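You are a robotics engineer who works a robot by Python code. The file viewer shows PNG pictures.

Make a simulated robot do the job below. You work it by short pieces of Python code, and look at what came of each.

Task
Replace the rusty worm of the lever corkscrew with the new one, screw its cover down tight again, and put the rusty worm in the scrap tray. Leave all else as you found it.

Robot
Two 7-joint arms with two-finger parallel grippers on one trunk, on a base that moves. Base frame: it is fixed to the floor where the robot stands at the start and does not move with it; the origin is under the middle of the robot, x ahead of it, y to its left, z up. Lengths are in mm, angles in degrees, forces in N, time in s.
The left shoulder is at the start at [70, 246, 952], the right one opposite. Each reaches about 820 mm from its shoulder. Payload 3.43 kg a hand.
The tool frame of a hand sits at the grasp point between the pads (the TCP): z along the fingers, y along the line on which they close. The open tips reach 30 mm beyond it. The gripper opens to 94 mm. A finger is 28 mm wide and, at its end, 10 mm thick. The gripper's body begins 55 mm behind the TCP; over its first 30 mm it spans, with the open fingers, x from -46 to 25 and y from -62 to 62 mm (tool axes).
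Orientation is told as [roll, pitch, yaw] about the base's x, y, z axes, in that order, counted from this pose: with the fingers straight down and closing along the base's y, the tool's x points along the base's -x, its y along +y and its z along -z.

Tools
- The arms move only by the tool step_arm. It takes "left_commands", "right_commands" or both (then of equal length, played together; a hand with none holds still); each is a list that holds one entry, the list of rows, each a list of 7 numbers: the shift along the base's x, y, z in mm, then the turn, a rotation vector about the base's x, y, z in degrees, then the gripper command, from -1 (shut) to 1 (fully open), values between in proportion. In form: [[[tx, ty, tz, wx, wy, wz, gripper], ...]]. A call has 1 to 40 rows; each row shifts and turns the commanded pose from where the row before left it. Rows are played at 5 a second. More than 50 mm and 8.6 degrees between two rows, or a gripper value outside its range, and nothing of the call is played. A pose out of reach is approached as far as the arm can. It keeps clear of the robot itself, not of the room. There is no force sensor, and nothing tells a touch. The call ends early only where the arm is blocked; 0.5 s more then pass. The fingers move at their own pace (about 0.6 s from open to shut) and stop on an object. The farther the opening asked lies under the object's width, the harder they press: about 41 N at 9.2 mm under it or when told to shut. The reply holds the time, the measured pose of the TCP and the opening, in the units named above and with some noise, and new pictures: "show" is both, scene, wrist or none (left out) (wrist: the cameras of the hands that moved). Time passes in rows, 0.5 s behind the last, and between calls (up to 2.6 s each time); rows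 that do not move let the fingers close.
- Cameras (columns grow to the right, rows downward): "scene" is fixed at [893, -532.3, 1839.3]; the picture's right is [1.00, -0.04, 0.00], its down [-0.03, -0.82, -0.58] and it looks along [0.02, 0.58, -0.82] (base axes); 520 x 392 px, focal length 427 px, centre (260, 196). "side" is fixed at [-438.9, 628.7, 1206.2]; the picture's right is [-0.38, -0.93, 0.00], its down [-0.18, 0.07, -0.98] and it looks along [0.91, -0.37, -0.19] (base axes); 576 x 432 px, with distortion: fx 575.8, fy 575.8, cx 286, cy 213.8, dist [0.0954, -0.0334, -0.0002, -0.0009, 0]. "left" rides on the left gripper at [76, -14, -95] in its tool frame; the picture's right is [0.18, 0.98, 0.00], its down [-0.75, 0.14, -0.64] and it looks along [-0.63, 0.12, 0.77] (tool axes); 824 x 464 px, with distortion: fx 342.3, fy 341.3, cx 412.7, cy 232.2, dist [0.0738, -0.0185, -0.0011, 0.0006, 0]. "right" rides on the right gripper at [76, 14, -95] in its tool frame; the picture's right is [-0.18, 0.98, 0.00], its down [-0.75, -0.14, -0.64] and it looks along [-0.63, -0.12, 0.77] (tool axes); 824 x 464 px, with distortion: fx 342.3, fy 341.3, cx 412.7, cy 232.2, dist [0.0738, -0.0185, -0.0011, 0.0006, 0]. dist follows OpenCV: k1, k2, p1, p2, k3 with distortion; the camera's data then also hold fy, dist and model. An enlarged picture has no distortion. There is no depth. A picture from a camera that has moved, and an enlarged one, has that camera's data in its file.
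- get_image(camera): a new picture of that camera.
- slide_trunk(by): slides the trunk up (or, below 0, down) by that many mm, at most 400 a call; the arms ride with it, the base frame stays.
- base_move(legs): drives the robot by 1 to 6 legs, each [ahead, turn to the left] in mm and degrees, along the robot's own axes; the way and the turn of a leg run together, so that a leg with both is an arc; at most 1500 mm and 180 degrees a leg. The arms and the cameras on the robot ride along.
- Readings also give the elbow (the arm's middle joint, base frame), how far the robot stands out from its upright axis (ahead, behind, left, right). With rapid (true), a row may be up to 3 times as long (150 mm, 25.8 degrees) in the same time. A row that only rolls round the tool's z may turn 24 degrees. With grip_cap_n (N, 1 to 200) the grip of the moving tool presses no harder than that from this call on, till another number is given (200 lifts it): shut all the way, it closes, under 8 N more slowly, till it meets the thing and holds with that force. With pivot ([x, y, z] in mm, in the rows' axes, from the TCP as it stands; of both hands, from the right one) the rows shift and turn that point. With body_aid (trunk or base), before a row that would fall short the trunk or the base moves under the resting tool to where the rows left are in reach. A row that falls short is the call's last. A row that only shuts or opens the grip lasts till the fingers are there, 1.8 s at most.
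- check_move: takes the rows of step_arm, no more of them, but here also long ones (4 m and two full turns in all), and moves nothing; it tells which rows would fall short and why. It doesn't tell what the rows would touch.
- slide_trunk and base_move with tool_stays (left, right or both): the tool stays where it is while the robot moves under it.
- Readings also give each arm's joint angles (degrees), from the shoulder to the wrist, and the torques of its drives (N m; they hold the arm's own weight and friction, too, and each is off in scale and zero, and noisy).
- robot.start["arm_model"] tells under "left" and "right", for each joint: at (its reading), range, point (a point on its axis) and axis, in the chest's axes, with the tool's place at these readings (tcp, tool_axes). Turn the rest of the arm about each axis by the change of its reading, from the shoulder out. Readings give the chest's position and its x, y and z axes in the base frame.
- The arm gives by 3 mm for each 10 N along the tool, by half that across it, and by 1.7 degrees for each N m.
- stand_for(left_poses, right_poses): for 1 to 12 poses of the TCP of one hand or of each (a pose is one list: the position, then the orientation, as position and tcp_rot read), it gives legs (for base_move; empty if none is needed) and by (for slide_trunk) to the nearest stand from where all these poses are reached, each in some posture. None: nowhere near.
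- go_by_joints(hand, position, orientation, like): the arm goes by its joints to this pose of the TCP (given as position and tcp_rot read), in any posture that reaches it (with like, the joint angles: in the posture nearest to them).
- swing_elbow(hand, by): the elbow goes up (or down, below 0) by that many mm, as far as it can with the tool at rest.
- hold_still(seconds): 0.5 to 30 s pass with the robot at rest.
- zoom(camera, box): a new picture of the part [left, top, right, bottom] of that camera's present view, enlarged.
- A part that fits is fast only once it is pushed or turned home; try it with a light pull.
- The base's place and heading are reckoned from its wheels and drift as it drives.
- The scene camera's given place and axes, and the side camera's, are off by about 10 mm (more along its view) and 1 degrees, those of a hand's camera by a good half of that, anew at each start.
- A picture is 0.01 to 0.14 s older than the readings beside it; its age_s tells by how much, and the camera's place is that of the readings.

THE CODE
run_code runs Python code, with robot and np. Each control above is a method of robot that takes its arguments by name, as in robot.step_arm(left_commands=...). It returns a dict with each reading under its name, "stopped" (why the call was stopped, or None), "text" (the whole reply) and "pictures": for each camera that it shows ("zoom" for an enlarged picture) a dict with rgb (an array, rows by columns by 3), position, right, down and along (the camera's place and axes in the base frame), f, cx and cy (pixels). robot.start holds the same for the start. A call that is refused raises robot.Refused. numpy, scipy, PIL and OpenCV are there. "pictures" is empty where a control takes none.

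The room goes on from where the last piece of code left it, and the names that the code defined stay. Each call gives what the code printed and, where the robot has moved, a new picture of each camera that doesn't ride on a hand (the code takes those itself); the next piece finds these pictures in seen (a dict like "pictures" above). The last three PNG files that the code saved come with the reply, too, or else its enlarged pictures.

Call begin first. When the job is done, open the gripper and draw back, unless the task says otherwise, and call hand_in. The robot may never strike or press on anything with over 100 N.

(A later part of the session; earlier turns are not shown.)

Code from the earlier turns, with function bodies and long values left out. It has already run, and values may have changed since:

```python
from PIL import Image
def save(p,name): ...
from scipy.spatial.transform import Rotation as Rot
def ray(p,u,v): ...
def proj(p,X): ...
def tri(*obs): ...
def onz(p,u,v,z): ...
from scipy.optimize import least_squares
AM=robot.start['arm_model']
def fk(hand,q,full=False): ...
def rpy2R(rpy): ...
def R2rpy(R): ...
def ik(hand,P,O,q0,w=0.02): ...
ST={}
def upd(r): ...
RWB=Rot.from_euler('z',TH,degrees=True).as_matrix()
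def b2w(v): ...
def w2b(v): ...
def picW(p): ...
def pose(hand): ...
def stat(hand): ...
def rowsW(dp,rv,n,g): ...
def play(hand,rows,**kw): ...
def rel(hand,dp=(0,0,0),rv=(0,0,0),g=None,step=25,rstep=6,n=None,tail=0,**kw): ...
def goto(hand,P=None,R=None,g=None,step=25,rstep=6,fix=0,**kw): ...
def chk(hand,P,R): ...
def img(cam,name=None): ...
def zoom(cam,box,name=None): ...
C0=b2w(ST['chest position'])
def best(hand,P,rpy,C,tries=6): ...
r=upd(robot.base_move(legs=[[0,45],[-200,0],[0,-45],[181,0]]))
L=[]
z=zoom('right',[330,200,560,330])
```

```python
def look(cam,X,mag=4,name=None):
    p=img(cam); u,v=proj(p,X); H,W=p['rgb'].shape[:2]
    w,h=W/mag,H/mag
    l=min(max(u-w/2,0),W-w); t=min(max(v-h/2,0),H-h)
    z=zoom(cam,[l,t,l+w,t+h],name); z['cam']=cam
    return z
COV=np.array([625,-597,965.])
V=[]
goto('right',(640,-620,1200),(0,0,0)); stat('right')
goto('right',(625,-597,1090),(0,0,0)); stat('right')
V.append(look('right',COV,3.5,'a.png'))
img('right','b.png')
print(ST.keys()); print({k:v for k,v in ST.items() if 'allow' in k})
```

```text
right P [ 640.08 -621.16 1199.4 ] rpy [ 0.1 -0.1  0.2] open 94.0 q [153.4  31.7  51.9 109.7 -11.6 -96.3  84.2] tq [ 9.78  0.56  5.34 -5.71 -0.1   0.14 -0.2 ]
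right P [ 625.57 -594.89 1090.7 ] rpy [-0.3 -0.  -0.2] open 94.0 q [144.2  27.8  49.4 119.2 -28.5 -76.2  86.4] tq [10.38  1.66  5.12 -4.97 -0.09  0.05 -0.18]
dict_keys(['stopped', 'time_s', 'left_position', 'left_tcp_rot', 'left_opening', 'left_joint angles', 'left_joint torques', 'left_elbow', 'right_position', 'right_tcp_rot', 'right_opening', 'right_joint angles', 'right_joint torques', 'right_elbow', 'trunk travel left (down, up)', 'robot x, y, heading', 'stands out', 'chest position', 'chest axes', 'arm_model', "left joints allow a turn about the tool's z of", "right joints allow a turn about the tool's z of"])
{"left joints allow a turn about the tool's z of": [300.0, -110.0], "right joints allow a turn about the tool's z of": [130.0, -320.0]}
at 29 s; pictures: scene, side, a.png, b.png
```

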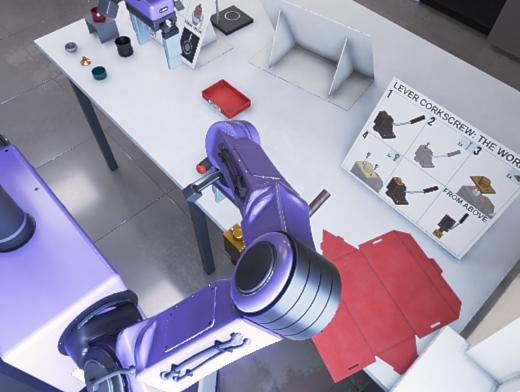

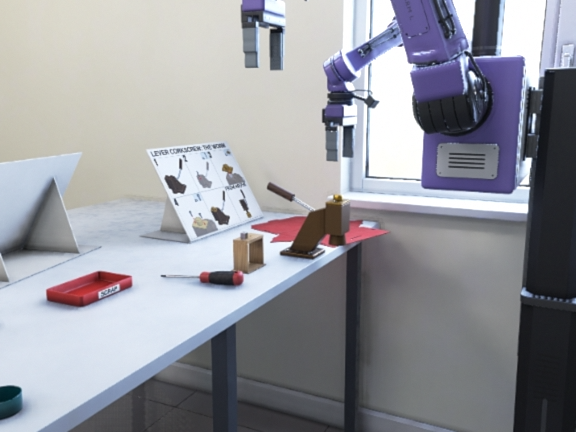

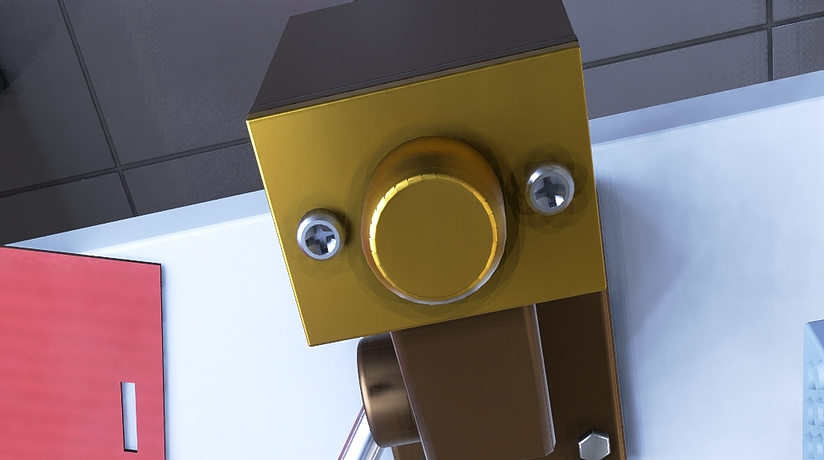

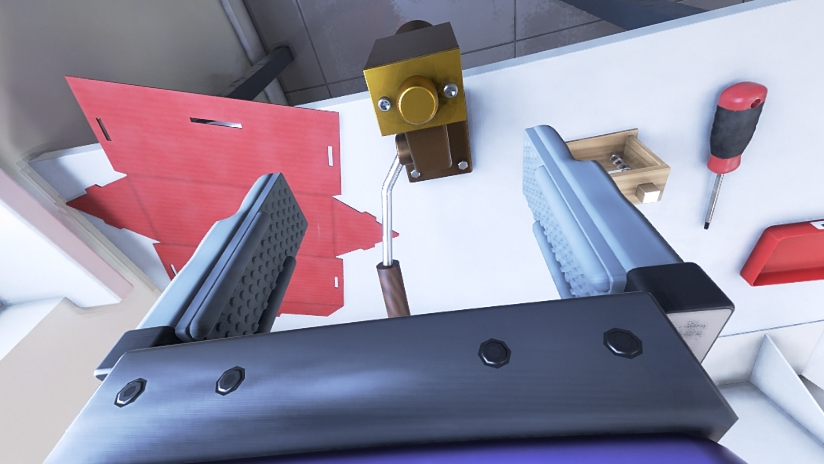

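```python
def yawto(hand,yaw,cur=None,rstep=15):
    c=R2rpy(pose(hand)[1])[2] if cur is None else cur
    return rel(hand,rv=(0,0,yaw-c),rstep=rstep,tail=1)
def view(hand,X,mag):
    upd(robot.hold_still(seconds=0.5))
    z=look(hand,X,mag); z['tcp']=pose(hand); return z
V=[view('right',COV,3.5)]
rel('right',rv=(0,0,-70),rstep=8,tail=1); stat('right'); V.append(view('right',COV,3.5))
rel('right',rv=(0,0,140),rstep=8,tail=1); stat('right'); V.append(view('right',COV,3.5))
rel('right',rv=(0,0,70),rstep=8,tail=1); stat('right'); V.append(view('right',COV,3.5))
rel('right',rv=(0,0,70),rstep=8,tail=1); stat('right'); V.append(view('right',COV,3.5))
save(V[1],'a.png');save(V[2],'b.png');save(V[3],'c.png')
```

```text
right P [ 625.94 -596.63 1089.3 ] rpy [ -0.3   0.2 -70.1] open 94.0 q [157.4  14.7  36.1 119.1 -13.2 -63.6 137.5] tq [ 9.97  2.97  2.86 -6.2  -0.08  0.03 -0.17]
right P [ 625.96 -596.91 1089.3 ] rpy [-0.1  0.1 69.8] open 94.0 q [130.2  36.1  63.5 119.4 -35.6 -89.7  28.9] tq [11.93  0.6   6.8  -3.39 -0.12  0.14 -0.12]
right P [ 625.99 -598.11 1090.  ] rpy [ -0.6   0.2 139.9] open 94.0 q [ 115.8   40.6   77.5  119.9  -39.7 -101.6  -31.8] tq [11.75  0.6   7.56 -2.47 -0.17  0.15 -0.14]
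right P [ 627.56 -596.56 1090.5 ] rpy [  -0.4   -0.1 -149.9] open 94.0 q [ 101.8   41.3   91.3  119.4  -39.9 -114.1  -93.7] tq [12.15  0.04  8.11 -1.63 -0.07  0.01 -0.16]
at 42 s; pictures: scene, side, a.png, b.png, c.png
```

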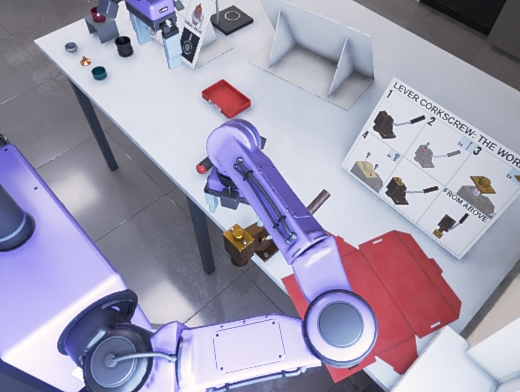

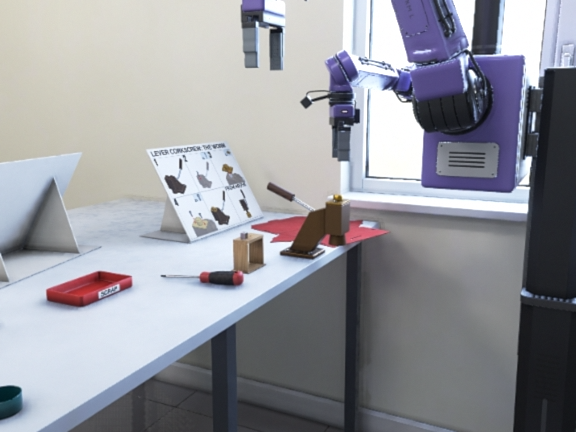

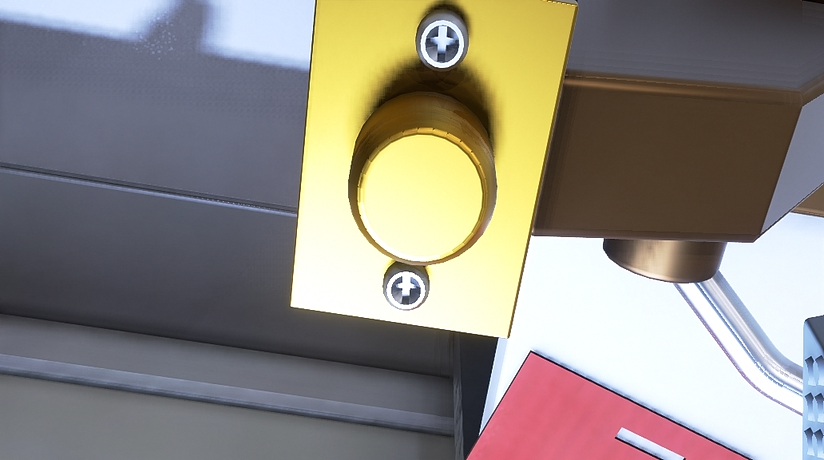

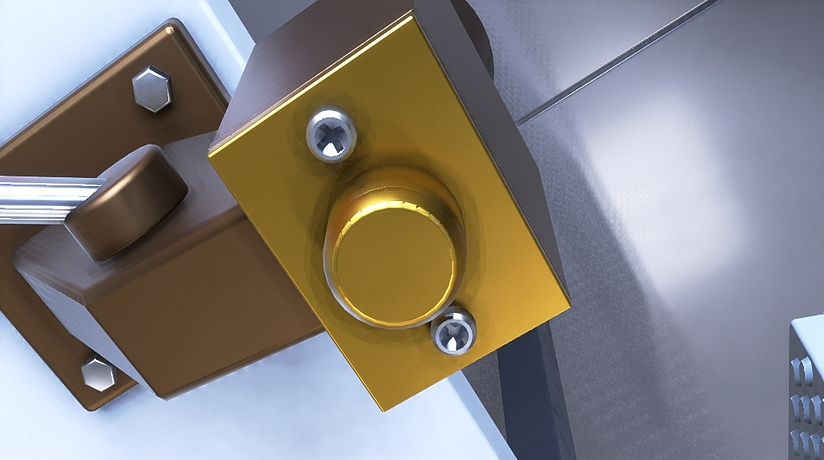

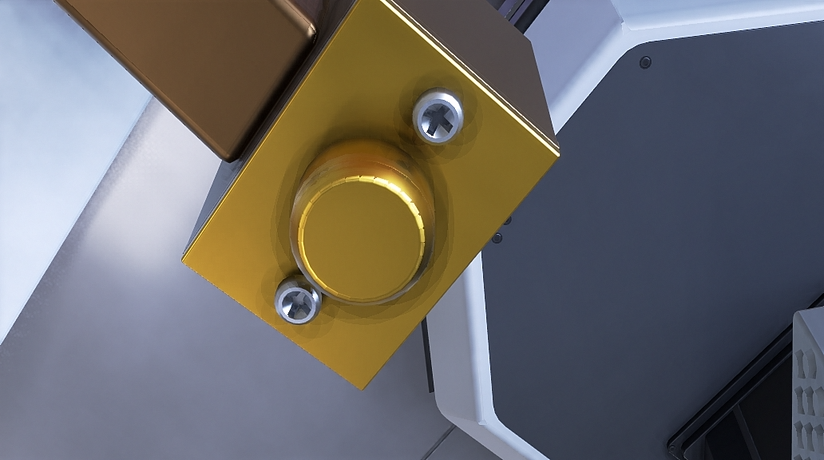

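```python
print(b2w(ST['right_elbow']))
rel('right',(0,0,110),rv=(0,0,-30),rstep=8,tail=1); stat('right'); V.append(view('right',COV,4.5))
rel('right',(-40,0,0),rv=(0,0,-180),rstep=8,tail=1); stat('right'); V.append(view('right',COV,4.5))
goto('right',(590,-597,1045),(0,0,0)); stat('right'); V.append(view('right',COV,2.7))
def mont(ps,name,cols=2):
    ims=[np.asarray(p['rgb'] if isinstance(p,dict) else p) for p in ps]
    h=max(i.shape[0] for i in ims); w=max(i.shape[1] for i in ims); rows=(len(ims)+cols-1)//cols
    M=np.zeros((rows*h,cols*w,3),np.uint8)
    for k,i in enumerate(ims): M[(k//cols)*h:(k//cols)*h+i.shape[0],(k%cols)*w:(k%cols)*w+i.shape[1]]=i
    Image.fromarray(M).save(name)
mont([V[0],V[4]],'a.png',1);mont([V[5],V[6]],'b.png',1);save(V[7],'c.png')
```

```text
[ 534.93 -919.46 1253.9 ]
right P [ 626.81 -596.06 1200.9 ] rpy [ -0.3  -0.2 179.8] open 94.0 q [ 122.5   38.3   87.   110.7  -19.2 -119.6  -65.3] tq [11.58 -0.06  7.29 -3.59 -0.19  0.08 -0.2 ]
right P [ 587.82 -596.63 1200.2 ] rpy [-0.2 -0.1 -0.3] open 94.0 q [155.6  32.8  57.4 117.8 -10.1 -95.2  92.8] tq [ 8.41  0.2   4.74 -6.35 -0.16  0.19 -0.21]
right P [ 589.92 -597.08 1045.4 ] rpy [-0.3 -0.  -0.2] open 94.0 q [140.6  29.6  49.6 128.3 -39.1 -70.   93.8] tq [ 9.76  0.67  5.25 -3.48 -0.17  0.14 -0.15]
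at 52 s; pictures: scene, side, a.png, b.png, c.png
```

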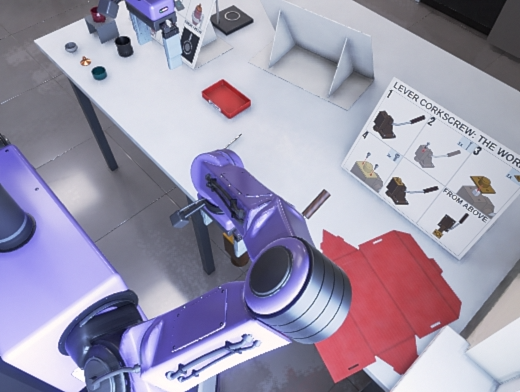

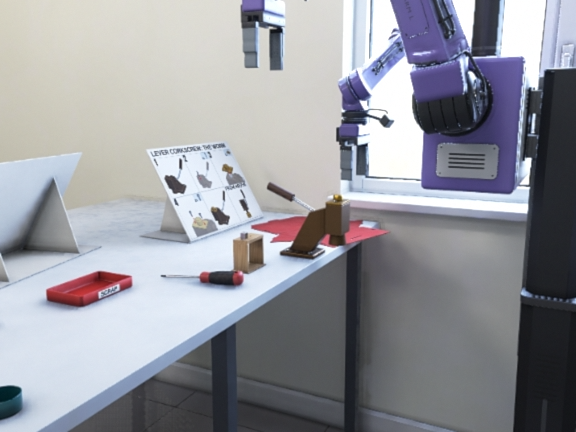

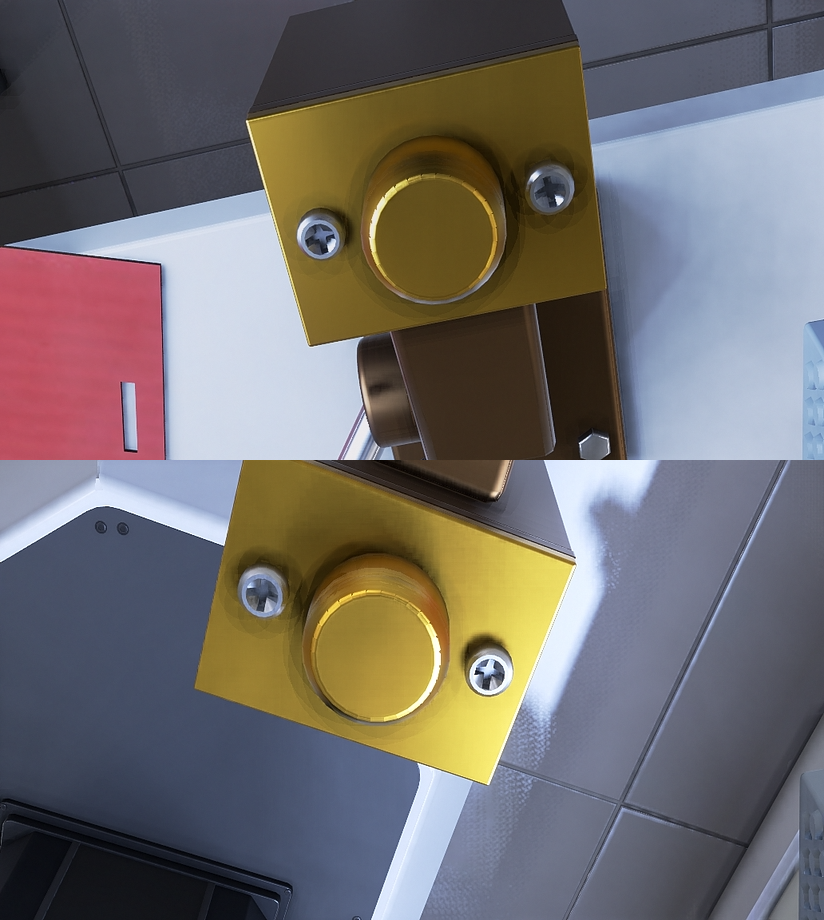

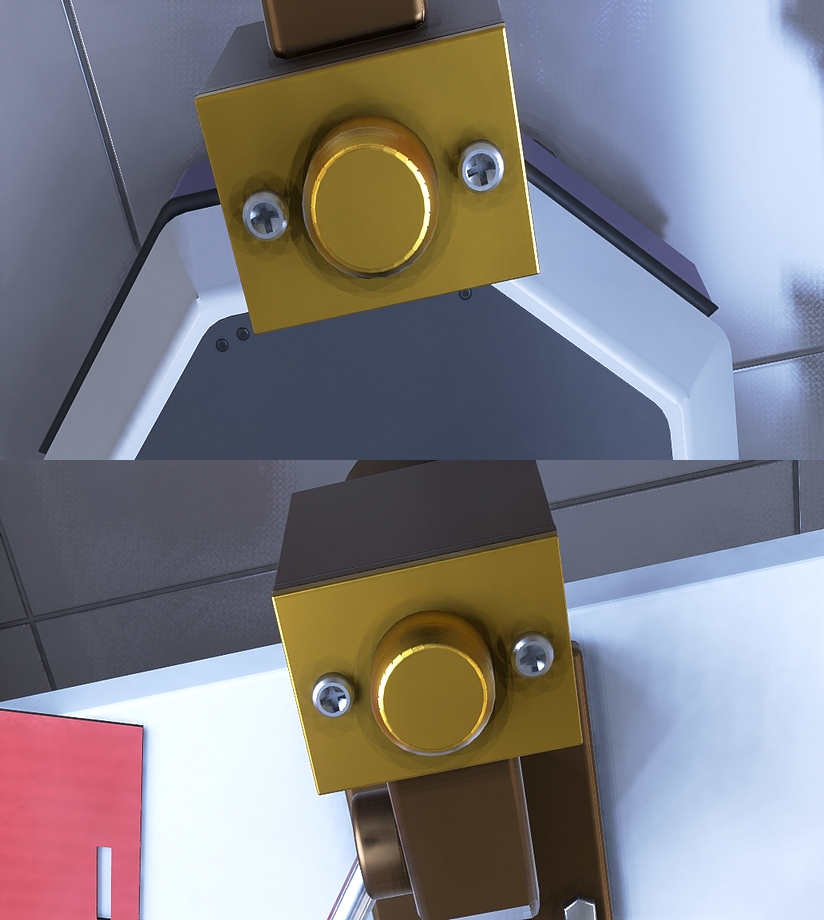

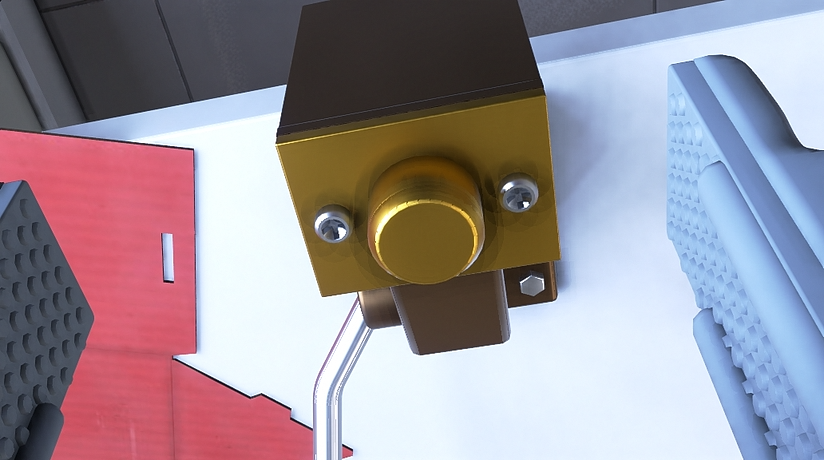

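```python
OBS=[]
def addobs(p,**pts):
    for k,uv in pts.items(): OBS.append((p,k,np.array(uv,float)))
addobs(V[0],A=(246,122),B=(581,46),C=(607,290),D=(310,346),S1=(320,239),S2=(551,191))
addobs(V[1],A=(291,307),D=(509,336),S2=(442,43),S1=(405,290))
addobs(V[2],A=(412,13),D=(209,157),C=(383,412),B=(571,307),S1=(331,136),S2=(454,334))
addobs(V[3],A=(559,155),B=(362,390),C=(182,261),S1=(438,119),S2=(298,303))
addobs(V[4],D=(576,104),A=(489,325),B=(194,228),S1=(490,213),S2=(262,134))
addobs(V[5],C=(194,97),D=(506,26),A=(539,273),B=(255,333),S1=(482,169),S2=(264,217))
addobs(V[6],A=(273,138),B=(558,75),C=(582,283),D=(319,335),S1=(332,237),S2=(533,197))
addobs(V[7],A=(276,145),B=(546,95),C=(560,260),D=(322,296),S1=(333,228),S2=(518,197))
CAL={'left':np.zeros(6),'right':np.zeros(6)}
def cor(p,c=None):
    if p.get('cor'): return p
    if c is None: c=CAL.get(p.get('cam'))
    if c is None: return p
    M=np.array([p['right'],p['down'],p['along']]).T
    u,s,vt=np.linalg.svd(M); M=u@vt
    q=dict(p); q['position']=p['position']+M@c[:3]
    M=M@Rot.from_rotvec(np.radians(c[3:6])).as_matrix()
    q['right'],q['down'],q['along']=M.T; q['cor']=True
    return q
def ba(obs,verbose=True):
    names=sorted({k for _,k,_ in obs})
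    X0=[tri(*[(cor(p),*uv) for p,k,uv in obs if k==n])[0] for n in names]
    def f(x,raw=False):
        c={'left':x[:6],'right':x[6:12]}; X=dict(zip(names,x[12:].reshape(-1,3)))
        res=[];cache={}
        for p,k,uv in obs:
            if id(p) not in cache: cache[id(p)]=cor(p,c[p['cam']])
            q=cache[id(p)]
            res.append((proj(q,X[k])-uv)/q['f']*((X[k]-q['position'])@q['along']))
        res=np.array(res)
        if raw: return res
        return np.r_[res.ravel()/0.25,x[:3]/5,x[3:6]/0.6,x[6:9]/5,x[9:12]/0.6]
    s=least_squares(f,np.r_[CAL['left'],CAL['right'],np.ravel(X0)])
    cov=np.linalg.inv(s.jac.T@s.jac); sd_=np.sqrt(np.diag(cov))
    CAL['left'],CAL['right']=s.x[:6],s.x[6:12]; X=dict(zip(names,s.x[12:].reshape(-1,3)))
    res=f(s.x,True)
    if verbose:
        print('L',CAL['left'],sd_[:6]);print('R',CAL['right'],sd_[6:12]); print('rms',np.sqrt((res**2).mean()))
        for i,n in enumerate(names): print(n,X[n],sd_[12+3*i:15+3*i])
        seen_=[]
        for p,_,_ in obs:
            if id(p) not in seen_:
                seen_.append(id(p)); rr=np.array([r for (q,_,_),r in zip(obs,res) if q is p]); print(p['cam'],len(rr),rr.mean(0),np.abs(rr).max())
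    return X
PT=ba(OBS)
goto('right',(620,-640,1150),(0,0,0)); goto('right',(620,-800,1200),(0,0,0)); stat('right'); print(b2w(ST['right_elbow']))
chk('left',(625,-597,1100),(0,0,0))
```

```text
L [0. 0. 0. 0. 0. 0.] [5.  5.  5.  0.6 0.6 0.6]
R [ 3.22 -1.1   1.88 -0.17  0.09 -0.74] [0.26 3.04 3.69 0.05 0.09 0.12]
rms 0.244249486744249
A [ 607.41 -621.97  950.93] [0.11 0.11 4.77]
B [ 605.77 -561.57  950.57] [0.13 0.12 4.76]
C [ 649.91 -560.51  950.69] [0.16 0.17 4.77]
D [ 651.37 -620.78  950.44] [0.14 0.14 4.77]
S1 [ 629.08 -613.15  954.32] [0.1  0.1  4.77]
S2 [ 628.   -569.43  954.07] [0.12 0.11 4.77]
right 6 [-0.22  0.15] 0.35358445469275457
right 4 [-0.02  0.34] 0.6139416309210468
right 6 [ 0.51 -0.02] 0.7135333530174459
right 5 [-0.05 -0.16] 0.397910643532603
right 5 [-0.35 -0.24] 0.4732431032100871
right 6 [ 0.03 -0.05] 0.24865431390138218
right 6 [-0.01  0.05] 0.24969677573961294
right 6 [ 0.04 -0.02] 0.17281609735407996
right P [ 619.29 -797.3  1199.6 ] rpy [ 0.1 -0.2 -0.1] open 94.0 q [ 154.6   68.7   52.4  118.4  -15.8 -126.6   90.6] tq [ 7.81 -6.98  6.95 -3.15 -0.14  0.16 -0.14]
[  372.86 -1010.09  1307.9 ]
every row is in reach
at 56 s; pictures: scene, side
```

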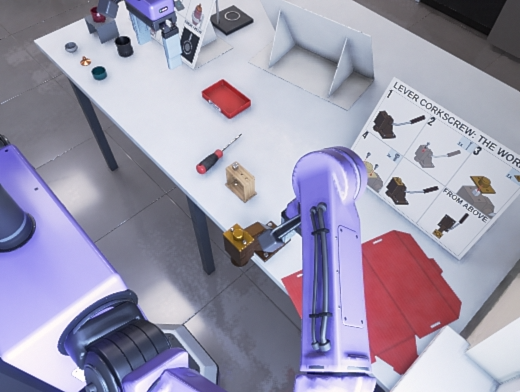

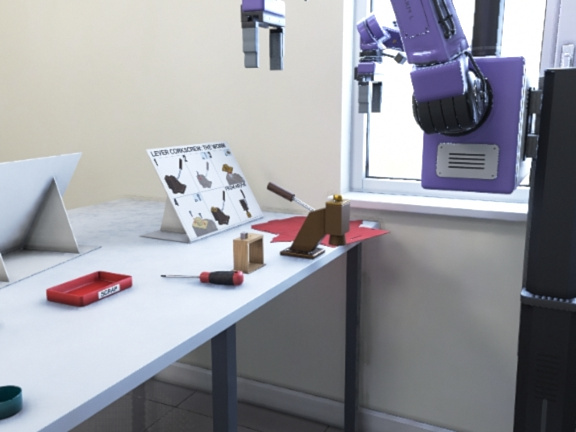

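```python
upd(robot.swing_elbow(hand='right',by=120)); print(b2w(ST['right_elbow'])); stat('right')
COV=np.array([628.5,-591.3,951.])
goto('left',(640,-500,1200),(0,0,0)); goto('left',(615,-591,1080),(0,0,0)); stat('left')
VL=[view('left',COV,3)]
rel('left',rv=(0,0,-80),rstep=8,tail=1); stat('left'); VL.append(view('left',COV,3))
goto('left',(628,-580,1080)); rel('left',rv=(0,0,-80),rstep=8,tail=1); stat('left'); VL.append(view('left',COV,3))
mont(VL[:2],'a.png',1); save(VL[2],'b.png')
print(ST["left joints allow a turn about the tool's z of"])
```

```text
[ 355.41 -999.62 1342.8 ]
right P [ 619.21 -797.24 1199.4 ] rpy [ 0.1 -0.1 -0.1] open 94.0 q [ 169.1   62.2   35.1  118.4  -16.5 -116.4   80.5] tq [ 7.99 -7.36  6.42 -4.54  0.02  0.14 -0.19]
left P [ 615.27 -592.38 1080.4 ] rpy [ 0.   0.  -0.2] open 94.2 q [143.2  -7.9  54.7  95.4 -10.4 -70.   85.7] tq [12.48  7.16  2.96 -6.12 -0.4   0.22  0.05]
left P [ 615.07 -592.47 1080.9 ] rpy [ -0.1   0.  -80.5] open 94.2 q [126.3   1.3  69.   95.4 -29.1 -83.7  24. ] tq [12.76  4.22  5.92 -4.79 -0.41  0.09  0.08]
left P [ 628.36 -580.52 1080.1 ] rpy [   0.1   -0.3 -160.4] open 94.2 q [ 108.5    7.5   83.6   95.4  -40.2 -101.9  -42.9] tq [14.2   2.54  6.44 -1.79 -0.32  0.17  0.03]
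[170.0, -220.0]
at 69 s; pictures: scene, side, a.png, b.png
```

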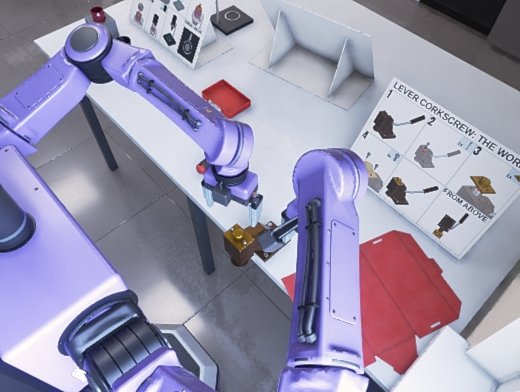

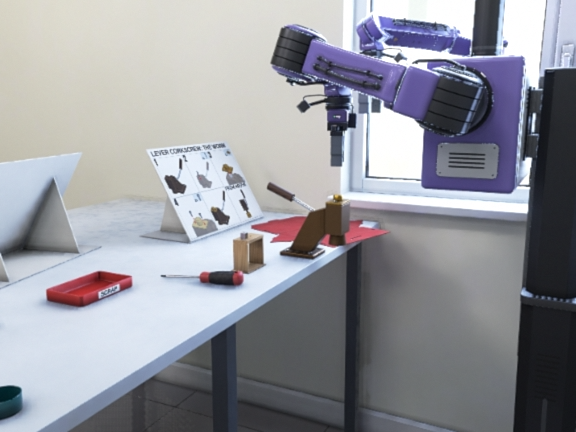

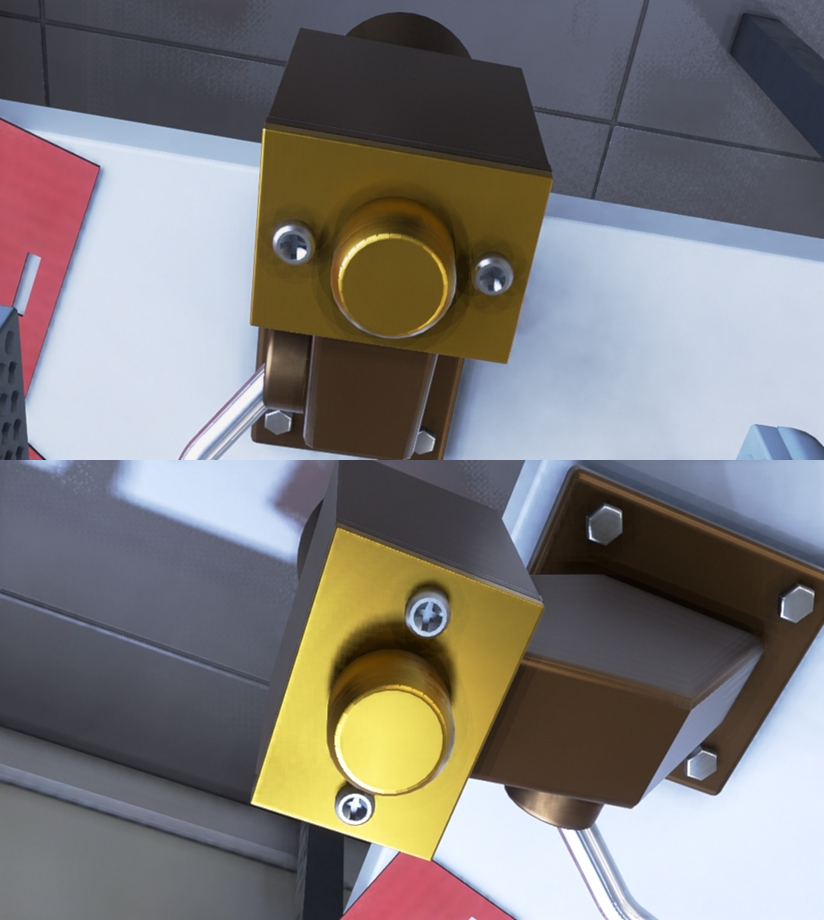

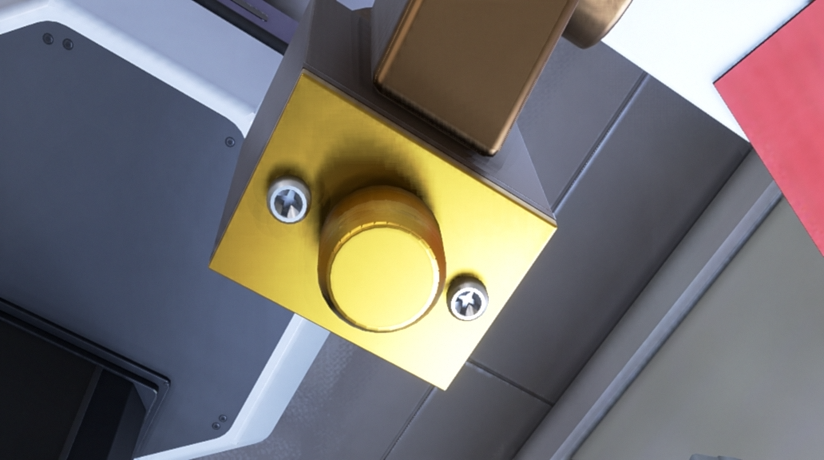

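```python
addobs(VL[0],A=(263,128),B=(552,178),C=(508,363),D=(250,324),S1=(293,245),S2=(493,277))
addobs(VL[1],B=(337,68),C=(543,144),D=(432,401),A=(250,343),S2=(428,156),S1=(354,348))
addobs(VL[2],C=(303,70),D=(557,227),A=(445,391),B=(209,266),S2=(288,203),S1=(468,301))
def aim(hand,rpy,X,tl,**kw):
    R=rpy2R(rpy); return goto(hand,np.array(X)-R@np.array(tl,float),R,**kw)
aim('left',(0,-25,-90),COV,(-20,0,150)); stat('left'); VL.append(view('left',COV,3.5))
aim('left',(-40,0,0),COV,(0,0,150)); stat('left'); VL.append(view('left',COV,3.5))
aim('left',(0,50,70),COV,(0,0,150)); stat('left'); VL.append(view('left',COV,3.5))
mont(VL[3:5],'a.png',1); save(VL[5],'b.png')
```

```text
left P [ 627.18 -508.65 1077.2 ] rpy [  0.5 -24.8 -90.2] open 94.2 q [112.5  36.2  76.5 118.4 -50.2 -67.5   5. ] tq [13.31  0.38  7.17 -2.07 -0.33  0.5   0.1 ]
left P [ 628.26 -495.85 1066.9 ] rpy [-40.1  -0.1   0.5] open 94.2 q [120.7  43.7  60.8 123.8 -44.7 -41.4  70.7] tq [12.46 -1.63  6.77 -1.85 -0.2   0.7   0.16]
left P [ 669.5  -481.24 1048.5 ] rpy [-0.2 50.2 70.1] open 94.2 q [115.3  38.   54.6 104.8  -3.8 -55.2 109.5] tq [14.67 -0.92  6.91 -2.05  0.2   0.36  0.04]
at 81 s; pictures: scene, side, a.png, b.png
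```

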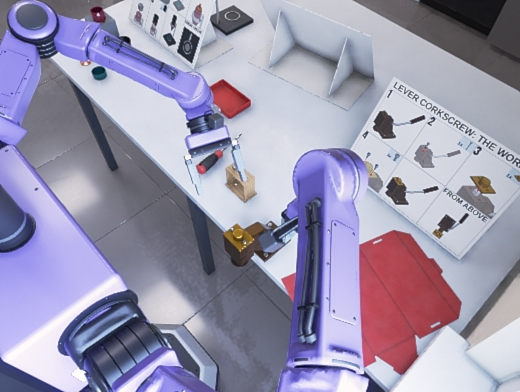

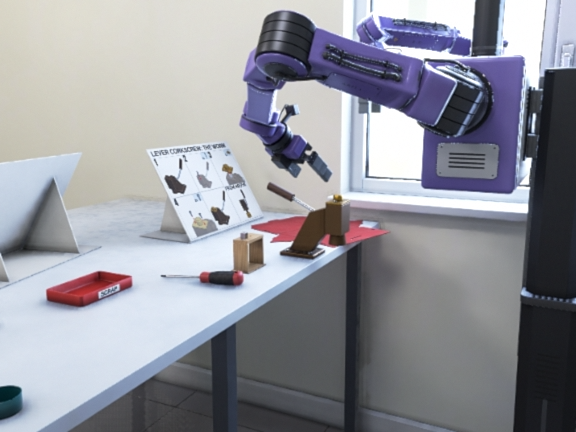

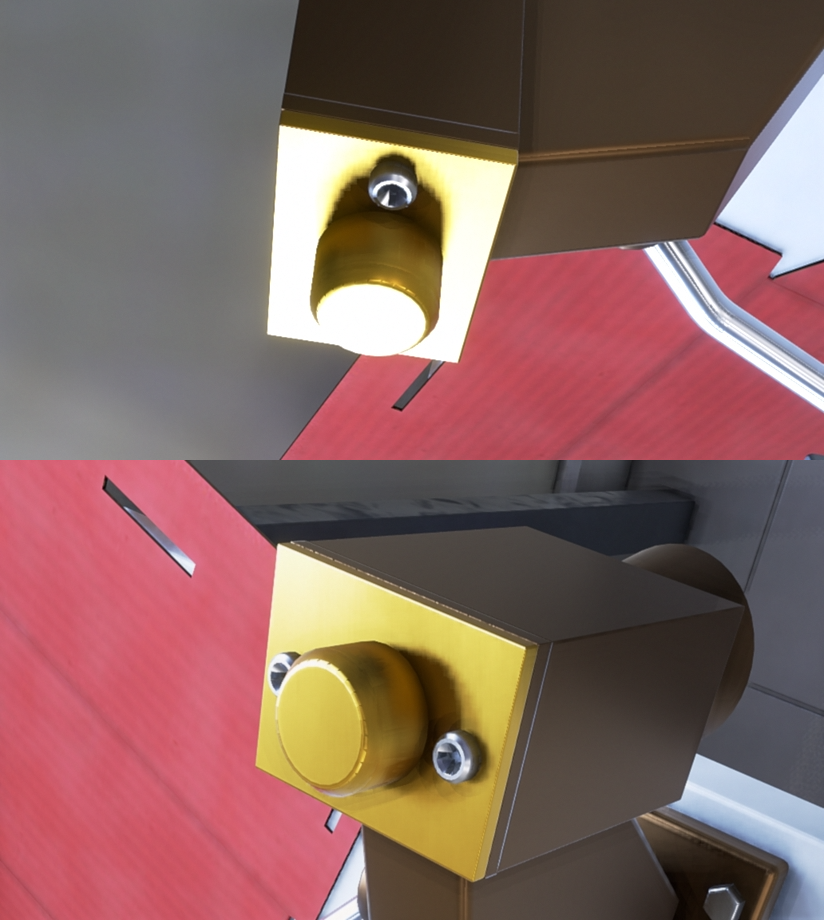

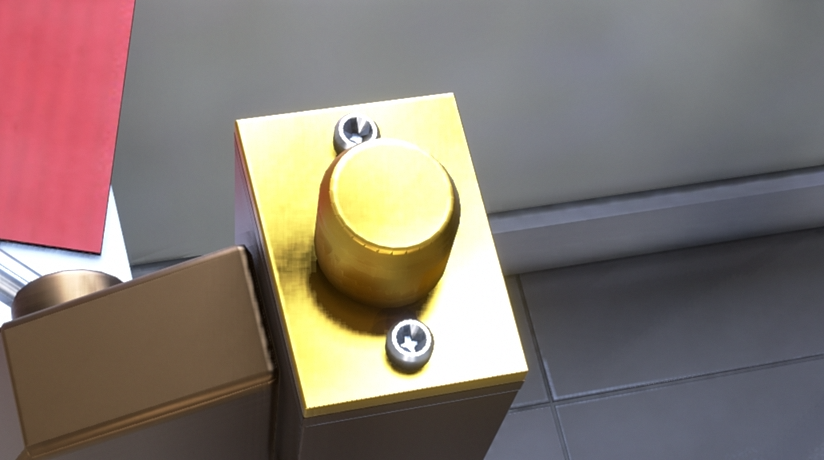

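```python
addobs(VL[3],B=(280,125),C=(516,164),D=(458,362),A=(267,334),S2=(392,194))
addobs(VL[4],A=(277,84),B=(526,187),C=(475,420),D=(256,306),S2=(451,299))
addobs(VL[5],D=(236,120),A=(454,93),B=(528,371),C=(306,408),S2=(411,338),S1=(357,129))
PT=ba(OBS)
```

```text
L [ 2.2  -2.53 -1.    0.4   1.02 -0.33] [0.68 0.63 0.62 0.14 0.16 0.13]
R [ 3.1   1.06 -1.81 -0.23  0.25 -1.06] [0.24 0.21 0.5  0.04 0.08 0.1 ]
rms 0.5198404814891032
A [ 607.37 -621.81  953.82] [0.09 0.1  0.19]
B [ 605.64 -561.09  953.66] [0.1  0.1  0.19]
C [ 649.97 -559.59  953.4 ] [0.11 0.12 0.19]
D [ 651.63 -620.37  953.52] [0.11 0.11 0.2 ]
S1 [ 629.3  -612.85  957.32] [0.09 0.09 0.22]
S2 [ 627.97 -568.89  957.38] [0.08 0.09 0.18]
right 6 [0.18 0.16] 0.5280784257634464
right 4 [ 0.06 -0.03] 0.2832259065336427
right 6 [0.63 0.39] 0.7767410425384289
right 5 [-0.42  0.09] 0.8202151581959811
right 5 [-0.73 -0.41] 0.8956926854528159
right 6 [-0.27 -0.01] 0.45061393586342013
right 6 [ 0.28 -0.  ] 0.6429309525733731
right 6 [ 0.1  -0.25] 0.4624313378914331
left 6 [-1.58 -0.48] 1.7178105173461327
left 6 [-0.1  -0.09] 0.4410189989911284
left 6 [0.93 0.62] 1.1820131249589048
left 5 [ 0.57 -0.18] 0.8439266540434691
left 5 [-0.12  0.1 ] 0.5155317443967324
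left 6 [0.37 0.01] 0.7755093355747883
at 81 s; pictures: none, as the robot has not moved
```

```python
WOFF={'left':np.zeros(6),'right':np.zeros(6)}
def cor(p,c=None,w=None):
    if p.get('cor'): return p
    if c is None: c=CAL.get(p.get('cam'))
    if c is None: return p
    if w is None: w=WOFF[p['cam']]
    M=np.array([p['right'],p['down'],p['along']]).T
    u,s,vt=np.linalg.svd(M); M=u@vt
    q=dict(p); pos=p['position']+M@c[:3]
    M=M@Rot.from_rotvec(np.radians(c[3:6])).as_matrix()
    Rw=Rot.from_rotvec(np.radians(w[3:6])).as_matrix()
    q['position']=COV+Rw@(pos-COV)+w[:3]; M=Rw@M
    q['right'],q['down'],q['along']=M.T; q['cor']=True
    return q
def ba(obs,verbose=True,rs=0.3):
    names=sorted({k for _,k,_ in obs})
    X0=[tri(*[(cor(p),*uv) for p,k,uv in obs if k==n])[0] for n in names]
    def f(x,raw=False):
        c={'left':x[:6],'right':x[6:12]}; w={'left':x[12:18],'right':np.r_[0,0,0,x[18:21]]}; X=dict(zip(names,x[21:].reshape(-1,3)))
        res=[];cache={}
        for p,k,uv in obs:
            if id(p) not in cache: cache[id(p)]=cor(p,c[p['cam']],w[p['cam']])
            q=cache[id(p)]
            res.append((proj(q,X[k])-uv)/q['f']*((X[k]-q['position'])@q['along']))
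        res=np.array(res)
        if raw: return res
        return np.r_[res.ravel()/0.25,x[:3]/4,x[3:6]/0.6,x[6:9]/4,x[9:12]/0.6,x[12:15]/3,x[15:21]/rs]
    s=least_squares(f,np.r_[CAL['left'],CAL['right'],WOFF['left'],WOFF['right'][3:],np.ravel(X0)])
    cov=np.linalg.inv(s.jac.T@s.jac); sd_=np.sqrt(np.diag(cov))
    CAL['left'],CAL['right']=s.x[:6],s.x[6:12]; WOFF['left']=s.x[12:18]; WOFF['right']=np.r_[0,0,0,s.x[18:21]]; X=dict(zip(names,s.x[21:].reshape(-1,3)))
    res=f(s.x,True)
    if verbose:
        print('L',CAL['left'],sd_[:6]);print('R',CAL['right'],sd_[6:12]);print('W',s.x[12:21],sd_[12:21]); print('rms',np.sqrt((res**2).mean()))
        for i,n in enumerate(names): print(n,X[n],sd_[21+3*i:24+3*i])
        seen_=[]
        for p,_,_ in obs:
            if id(p) not in seen_:
                seen_.append(id(p)); rr=np.array([r for (q,_,_),r in zip(obs,res) if q is p]); print(p['cam'],len(rr),rr.mean(0),np.abs(rr).max().round(2))
    return X
PT=ba(OBS)
```

```text
L [ 2.63 -3.55 -0.09  0.22  0.86 -0.05] [0.69 0.63 0.63 0.14 0.18 0.21]
R [ 3.23  0.64  0.16 -0.14  0.08 -0.72] [0.25 1.52 1.88 0.04 0.09 0.12]
W [-0.04 -1.4  -1.19 -0.05 -0.09  0.12  0.05  0.09 -0.12] [0.07 0.08 2.37 0.24 0.26 0.24 0.24 0.26 0.24]
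rms 0.3668173309111982
A [ 607.28 -621.86  953.59] [0.15 0.13 2.38]
B [ 605.93 -561.65  953.5 ] [0.16 0.14 2.38]
C [ 649.92 -560.52  953.2 ] [0.17 0.16 2.38]
D [ 651.23 -620.81  953.2 ] [0.16 0.15 2.38]
S1 [ 629.09 -613.13  957.12] [0.13 0.09 2.38]
S2 [ 628.06 -569.51  957.13] [0.13 0.1  2.38]
right 6 [-0.23  0.12] 0.42
right 4 [-0.04  0.32] 0.61
right 6 [ 0.52 -0.05] 0.65
right 5 [-0.06 -0.18] 0.4
right 5 [-0.35 -0.22] 0.52
right 6 [ 0.03 -0.05] 0.25
right 6 [-0.01  0.06] 0.35
right 6 [0.07 0.04] 0.25
left 6 [-0.83  0.04] 1.08
left 6 [ 0.14 -0.74] 1.01
left 6 [0.02 0.41] 0.86
left 5 [ 0.5  -0.14] 0.86
left 5 [-0.28  0.37] 0.54
left 6 [0.48 0.09] 0.8
at 81 s; pictures: none, as the robot has not moved
```

```python
STD=np.array([790,-412,885.]); DRV=np.array([830,-272,825.])
goto('left',(700,-420,1080),(0,0,0)); 
goto('left',(740,-400,1010),(0,0,0)); stat('left')
s1=view('left',STD,2.5)
goto('left',(800,-272,1000),(0,0,0)); d1=view('left',DRV,1.6)
goto('left',(830,-272,980),(0,0,-90),rstep=8); d2=view('left',DRV,1.8)
goto('left',(790,-380,1010),(0,0,-90)); s2=view('left',STD,2.5)
mont([s1,s2],'a.png',1); mont([d1,d2],'b.png',1)
```

```text
left P [ 739.88 -398.92 1010.1 ] rpy [ 0.2 -0.2  0.2] open 94.2 q [120.   25.   52.8  96.  -41.3 -78.5  78.6] tq [16.18  0.35  6.02 -2.81 -0.28  0.18  0.16]
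at 94 s; pictures: scene, side, a.png, b.png
```

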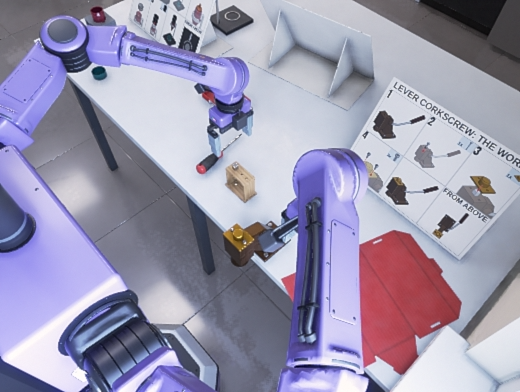

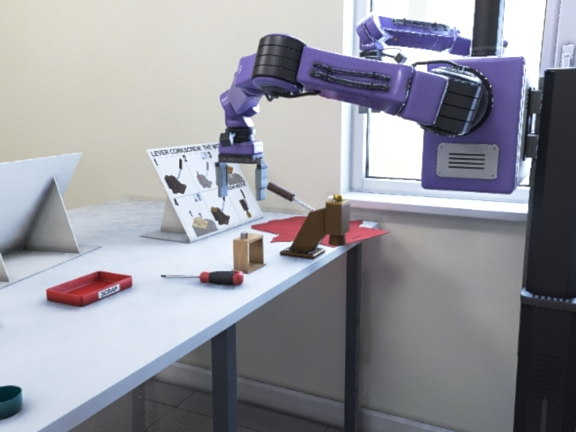

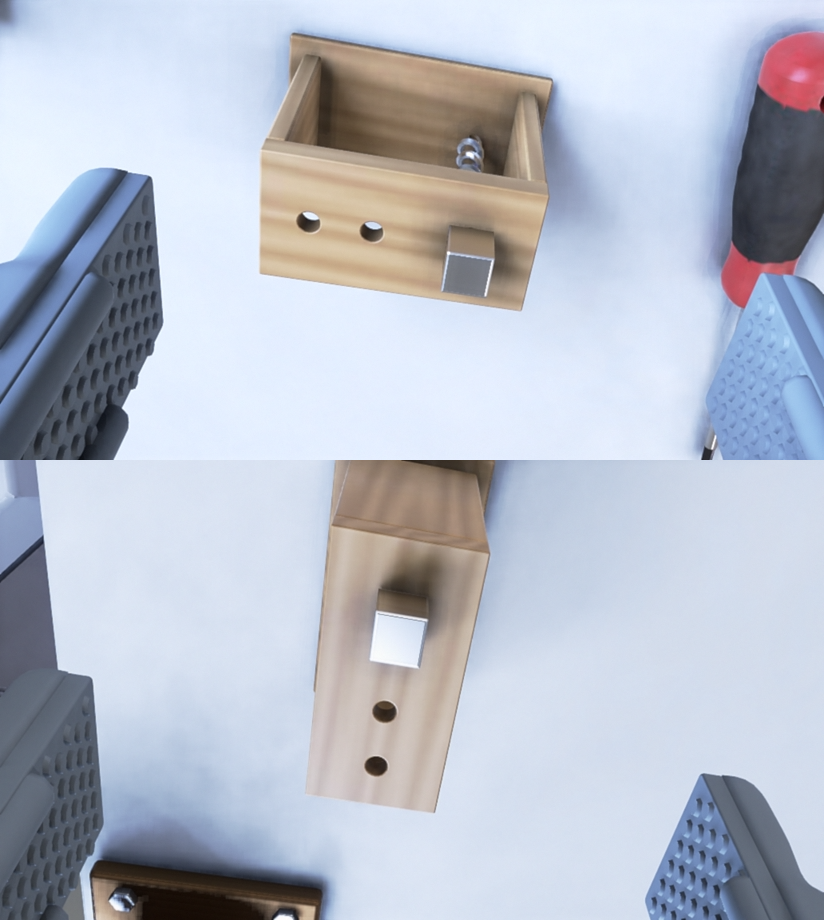

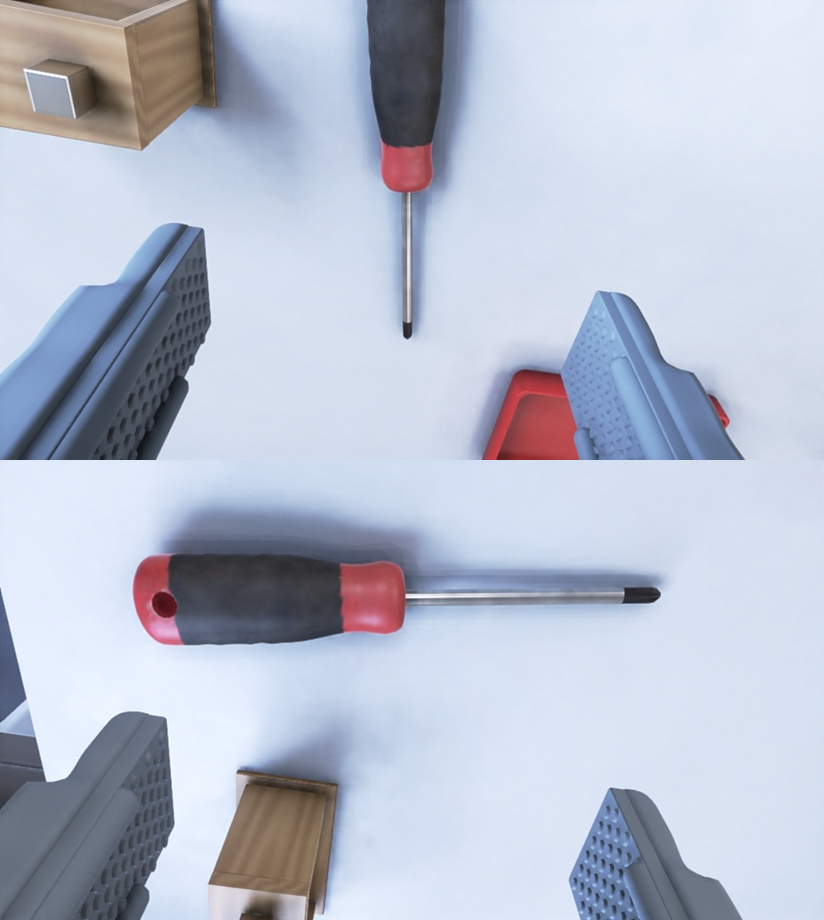

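```python
def T(*obs):
    X,e=tri(*[(cor(p),u,v) for p,u,v in obs]); return X,e
def Z(p,u,v,z): return onz(cor(p),u,v,z)
o=460
print('H1',T((s1,308,222),(s2,376,766-o)))
print('H2',T((s1,371,231),(s2,385,712-o)))
print('top nl',T((s1,549,195),(s2,331,526-o)))
print('top fl',T((s1,521,310),(s2,490,553-o),(d1,141,150)))
print('top nr',T((s1,262,150),(s2,305,793-o)))
print('top fr',T((s1,260,273),(s2,436,812-o)))
print('worm nl',T((s1,494,259),(s2,377,613-o)))
print('worm fl',T((s1,486,297),(s2,427,618-o)))
print('worm nr',T((s1,446,253),(s2,370,661-o)))
print('worm fr',T((s1,441,292),(s2,419,668-o)))
print('base fr',T((s1,291,34),(d2,237,770-o)), T((s1,553,79),(d2,237,770-o)),T((d1,216,107),(d2,338,785-o)))
print('tip',T((d1,407,339),(d2,661,594-o)))
print('black',T((d1,407,322),(d2,623,596-o)))
print('shaft0',T((d1,407,192),(d2,406,599-o)))
for uv in [(133,590),(180,554),(180,645),(250,554),(250,644),(300,556),(300,640),(341,563),(341,633),(385,561),(385,633)]: print(uv,Z(d2,uv[0],uv[1]-o,824))
```

```text
H1 (array([ 789.47, -436.  ,  880.29]), array([0.06, 0.06]))
H2 (array([ 789.13, -418.09,  880.  ]), array([0.04, 0.04]))
top nl (array([ 767.75, -370.51,  880.5 ]), array([0.05, 0.05]))
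top fl (array([ 807.76, -369.71,  881.94]), array([1.13, 0.85, 1.72]))
top nr (array([ 769.91, -449.55,  880.26]), array([0.14, 0.14]))
top fr (array([ 810.27, -449.14,  879.35]), array([0.13, 0.13]))
worm nl (array([ 781.84, -383.65,  896.18]), array([0.13, 0.13]))
worm fl (array([ 794.34, -383.  ,  895.9 ]), array([0.3, 0.3]))
worm nr (array([ 782.33, -396.64,  895.99]), array([0.24, 0.24]))
worm fr (array([ 794.81, -395.9 ,  896.46]), array([0.25, 0.25]))
base fr (array([ 769.7 , -443.46,  725.89]), array([30.09, 30.09])) (array([ 764.97, -366.07,  801.58]), array([2.19, 2.19])) (array([ 816.01, -367.05,  800.02]), array([0.84, 0.84]))
tip (array([ 934.13, -249.48,  804.4 ]), array([0.56, 0.56]))
black (array([ 917.77, -252.35,  808.69]), array([0.37, 0.37]))
shaft0 (array([ 832.42, -267.99,  816.6 ]), array([0.1, 0.1]))
(133, 590) [ 731.65 -282.23  824.  ]
(180, 554) [ 749.27 -266.28  824.  ]
(180, 645) [ 747.96 -299.94  824.  ]
(250, 554) [ 773.96 -261.46  824.  ]
(250, 644) [ 774.95 -294.3   824.  ]
(300, 556) [ 791.68 -258.67  824.  ]
(300, 640) [ 794.12 -288.98  824.  ]
(341, 563) [ 806.49 -258.16  824.  ]
(341, 633) [ 809.57 -283.21  824.  ]
(385, 561) [ 822.09 -254.42  824.  ]
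(385, 633) [ 826.41 -279.94  824.  ]
at 94 s; pictures: none, as the robot has not moved
```

```python
def plane(p,a,b):
    o_,d1_=ray(cor(p),*a);_,d2_=ray(cor(p),*b); n=np.cross(d1_,d2_); return n/np.linalg.norm(n),o_
def onplane(p,uv,pl):
    o_,d=ray(cor(p),*uv); n,q=pl; return o_+d*((q-o_)@n)/(d@n)
pl1=plane(d1,(407,339),(406.5,0))
for uv in [(661,594),(623,596),(406,599),(385,597),(341,598),(300,598),(250,599),(180,599.5),(136,599)]: print(uv,onplane(d2,(uv[0],uv[1]-o),pl1))
print(T((d1,213,0),(s1,553,79)))
print(T((d1,216,107),(d2,338,785-o)))
```

```text
(661, 594) [ 933.19 -249.2   807.64]
(623, 596) [ 917.27 -252.15  810.78]
(406, 599) [ 832.48 -268.01  816.82]
(385, 597) [ 824.42 -269.56  814.36]
(341, 598) [ 807.66 -272.69  816.09]
(300, 598) [ 792.08 -275.61  816.45]
(250, 599) [ 773.41 -279.1   818.21]
(180, 599.5) [ 747.38 -283.98  819.47]
(136, 599) [ 730.82 -287.1   819.21]
(array([ 767.58, -365.44,  798.02]), array([3.36, 3.36]))
(array([ 816.01, -367.05,  800.02]), array([0.84, 0.84]))
at 94 s; pictures: none, as the robot has not moved
```

```python
def pose(hand):
    return b2w(ST[hand+'_position'])+WOFF[hand][:3], RWB.T@rpy2R(ST[hand+'_tcp_rot'])
def gv(mm): return mm/47.0-1
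DRV0=dict(butt=np.array([730.8,-287.1,818]),tip=np.array([933.5,-249.2,806]))
goto('left',(821,-270.3,960),(0,3.5,10.6),g=gv(60),rstep=8)
goto('left',(821,-270.3,875),(0,3.5,10.6),fix=1); stat('left')
d3=view('left',DRV,1.5); save(d3,'a.png'); img('left','b.png')
for X in [(819,-270.6,813),(933.5,-249.2,806),(832.4,-268,812.5)]: print(proj(cor(d3),X))
```

```text
left P [ 822.78 -270.83  874.01] rpy [ 0.1  3.6 10.7] open 60.2 q [ 99.4  27.   47.   67.5 -41.5 -72.8  59.5] tq [18.4  -1.11  5.11 -3.51 -0.3   0.11  0.08]
[413.95 199.82]
[368.12 420.01]
[406.91 235.41]
at 100 s; pictures: scene, side, a.png, b.png
```

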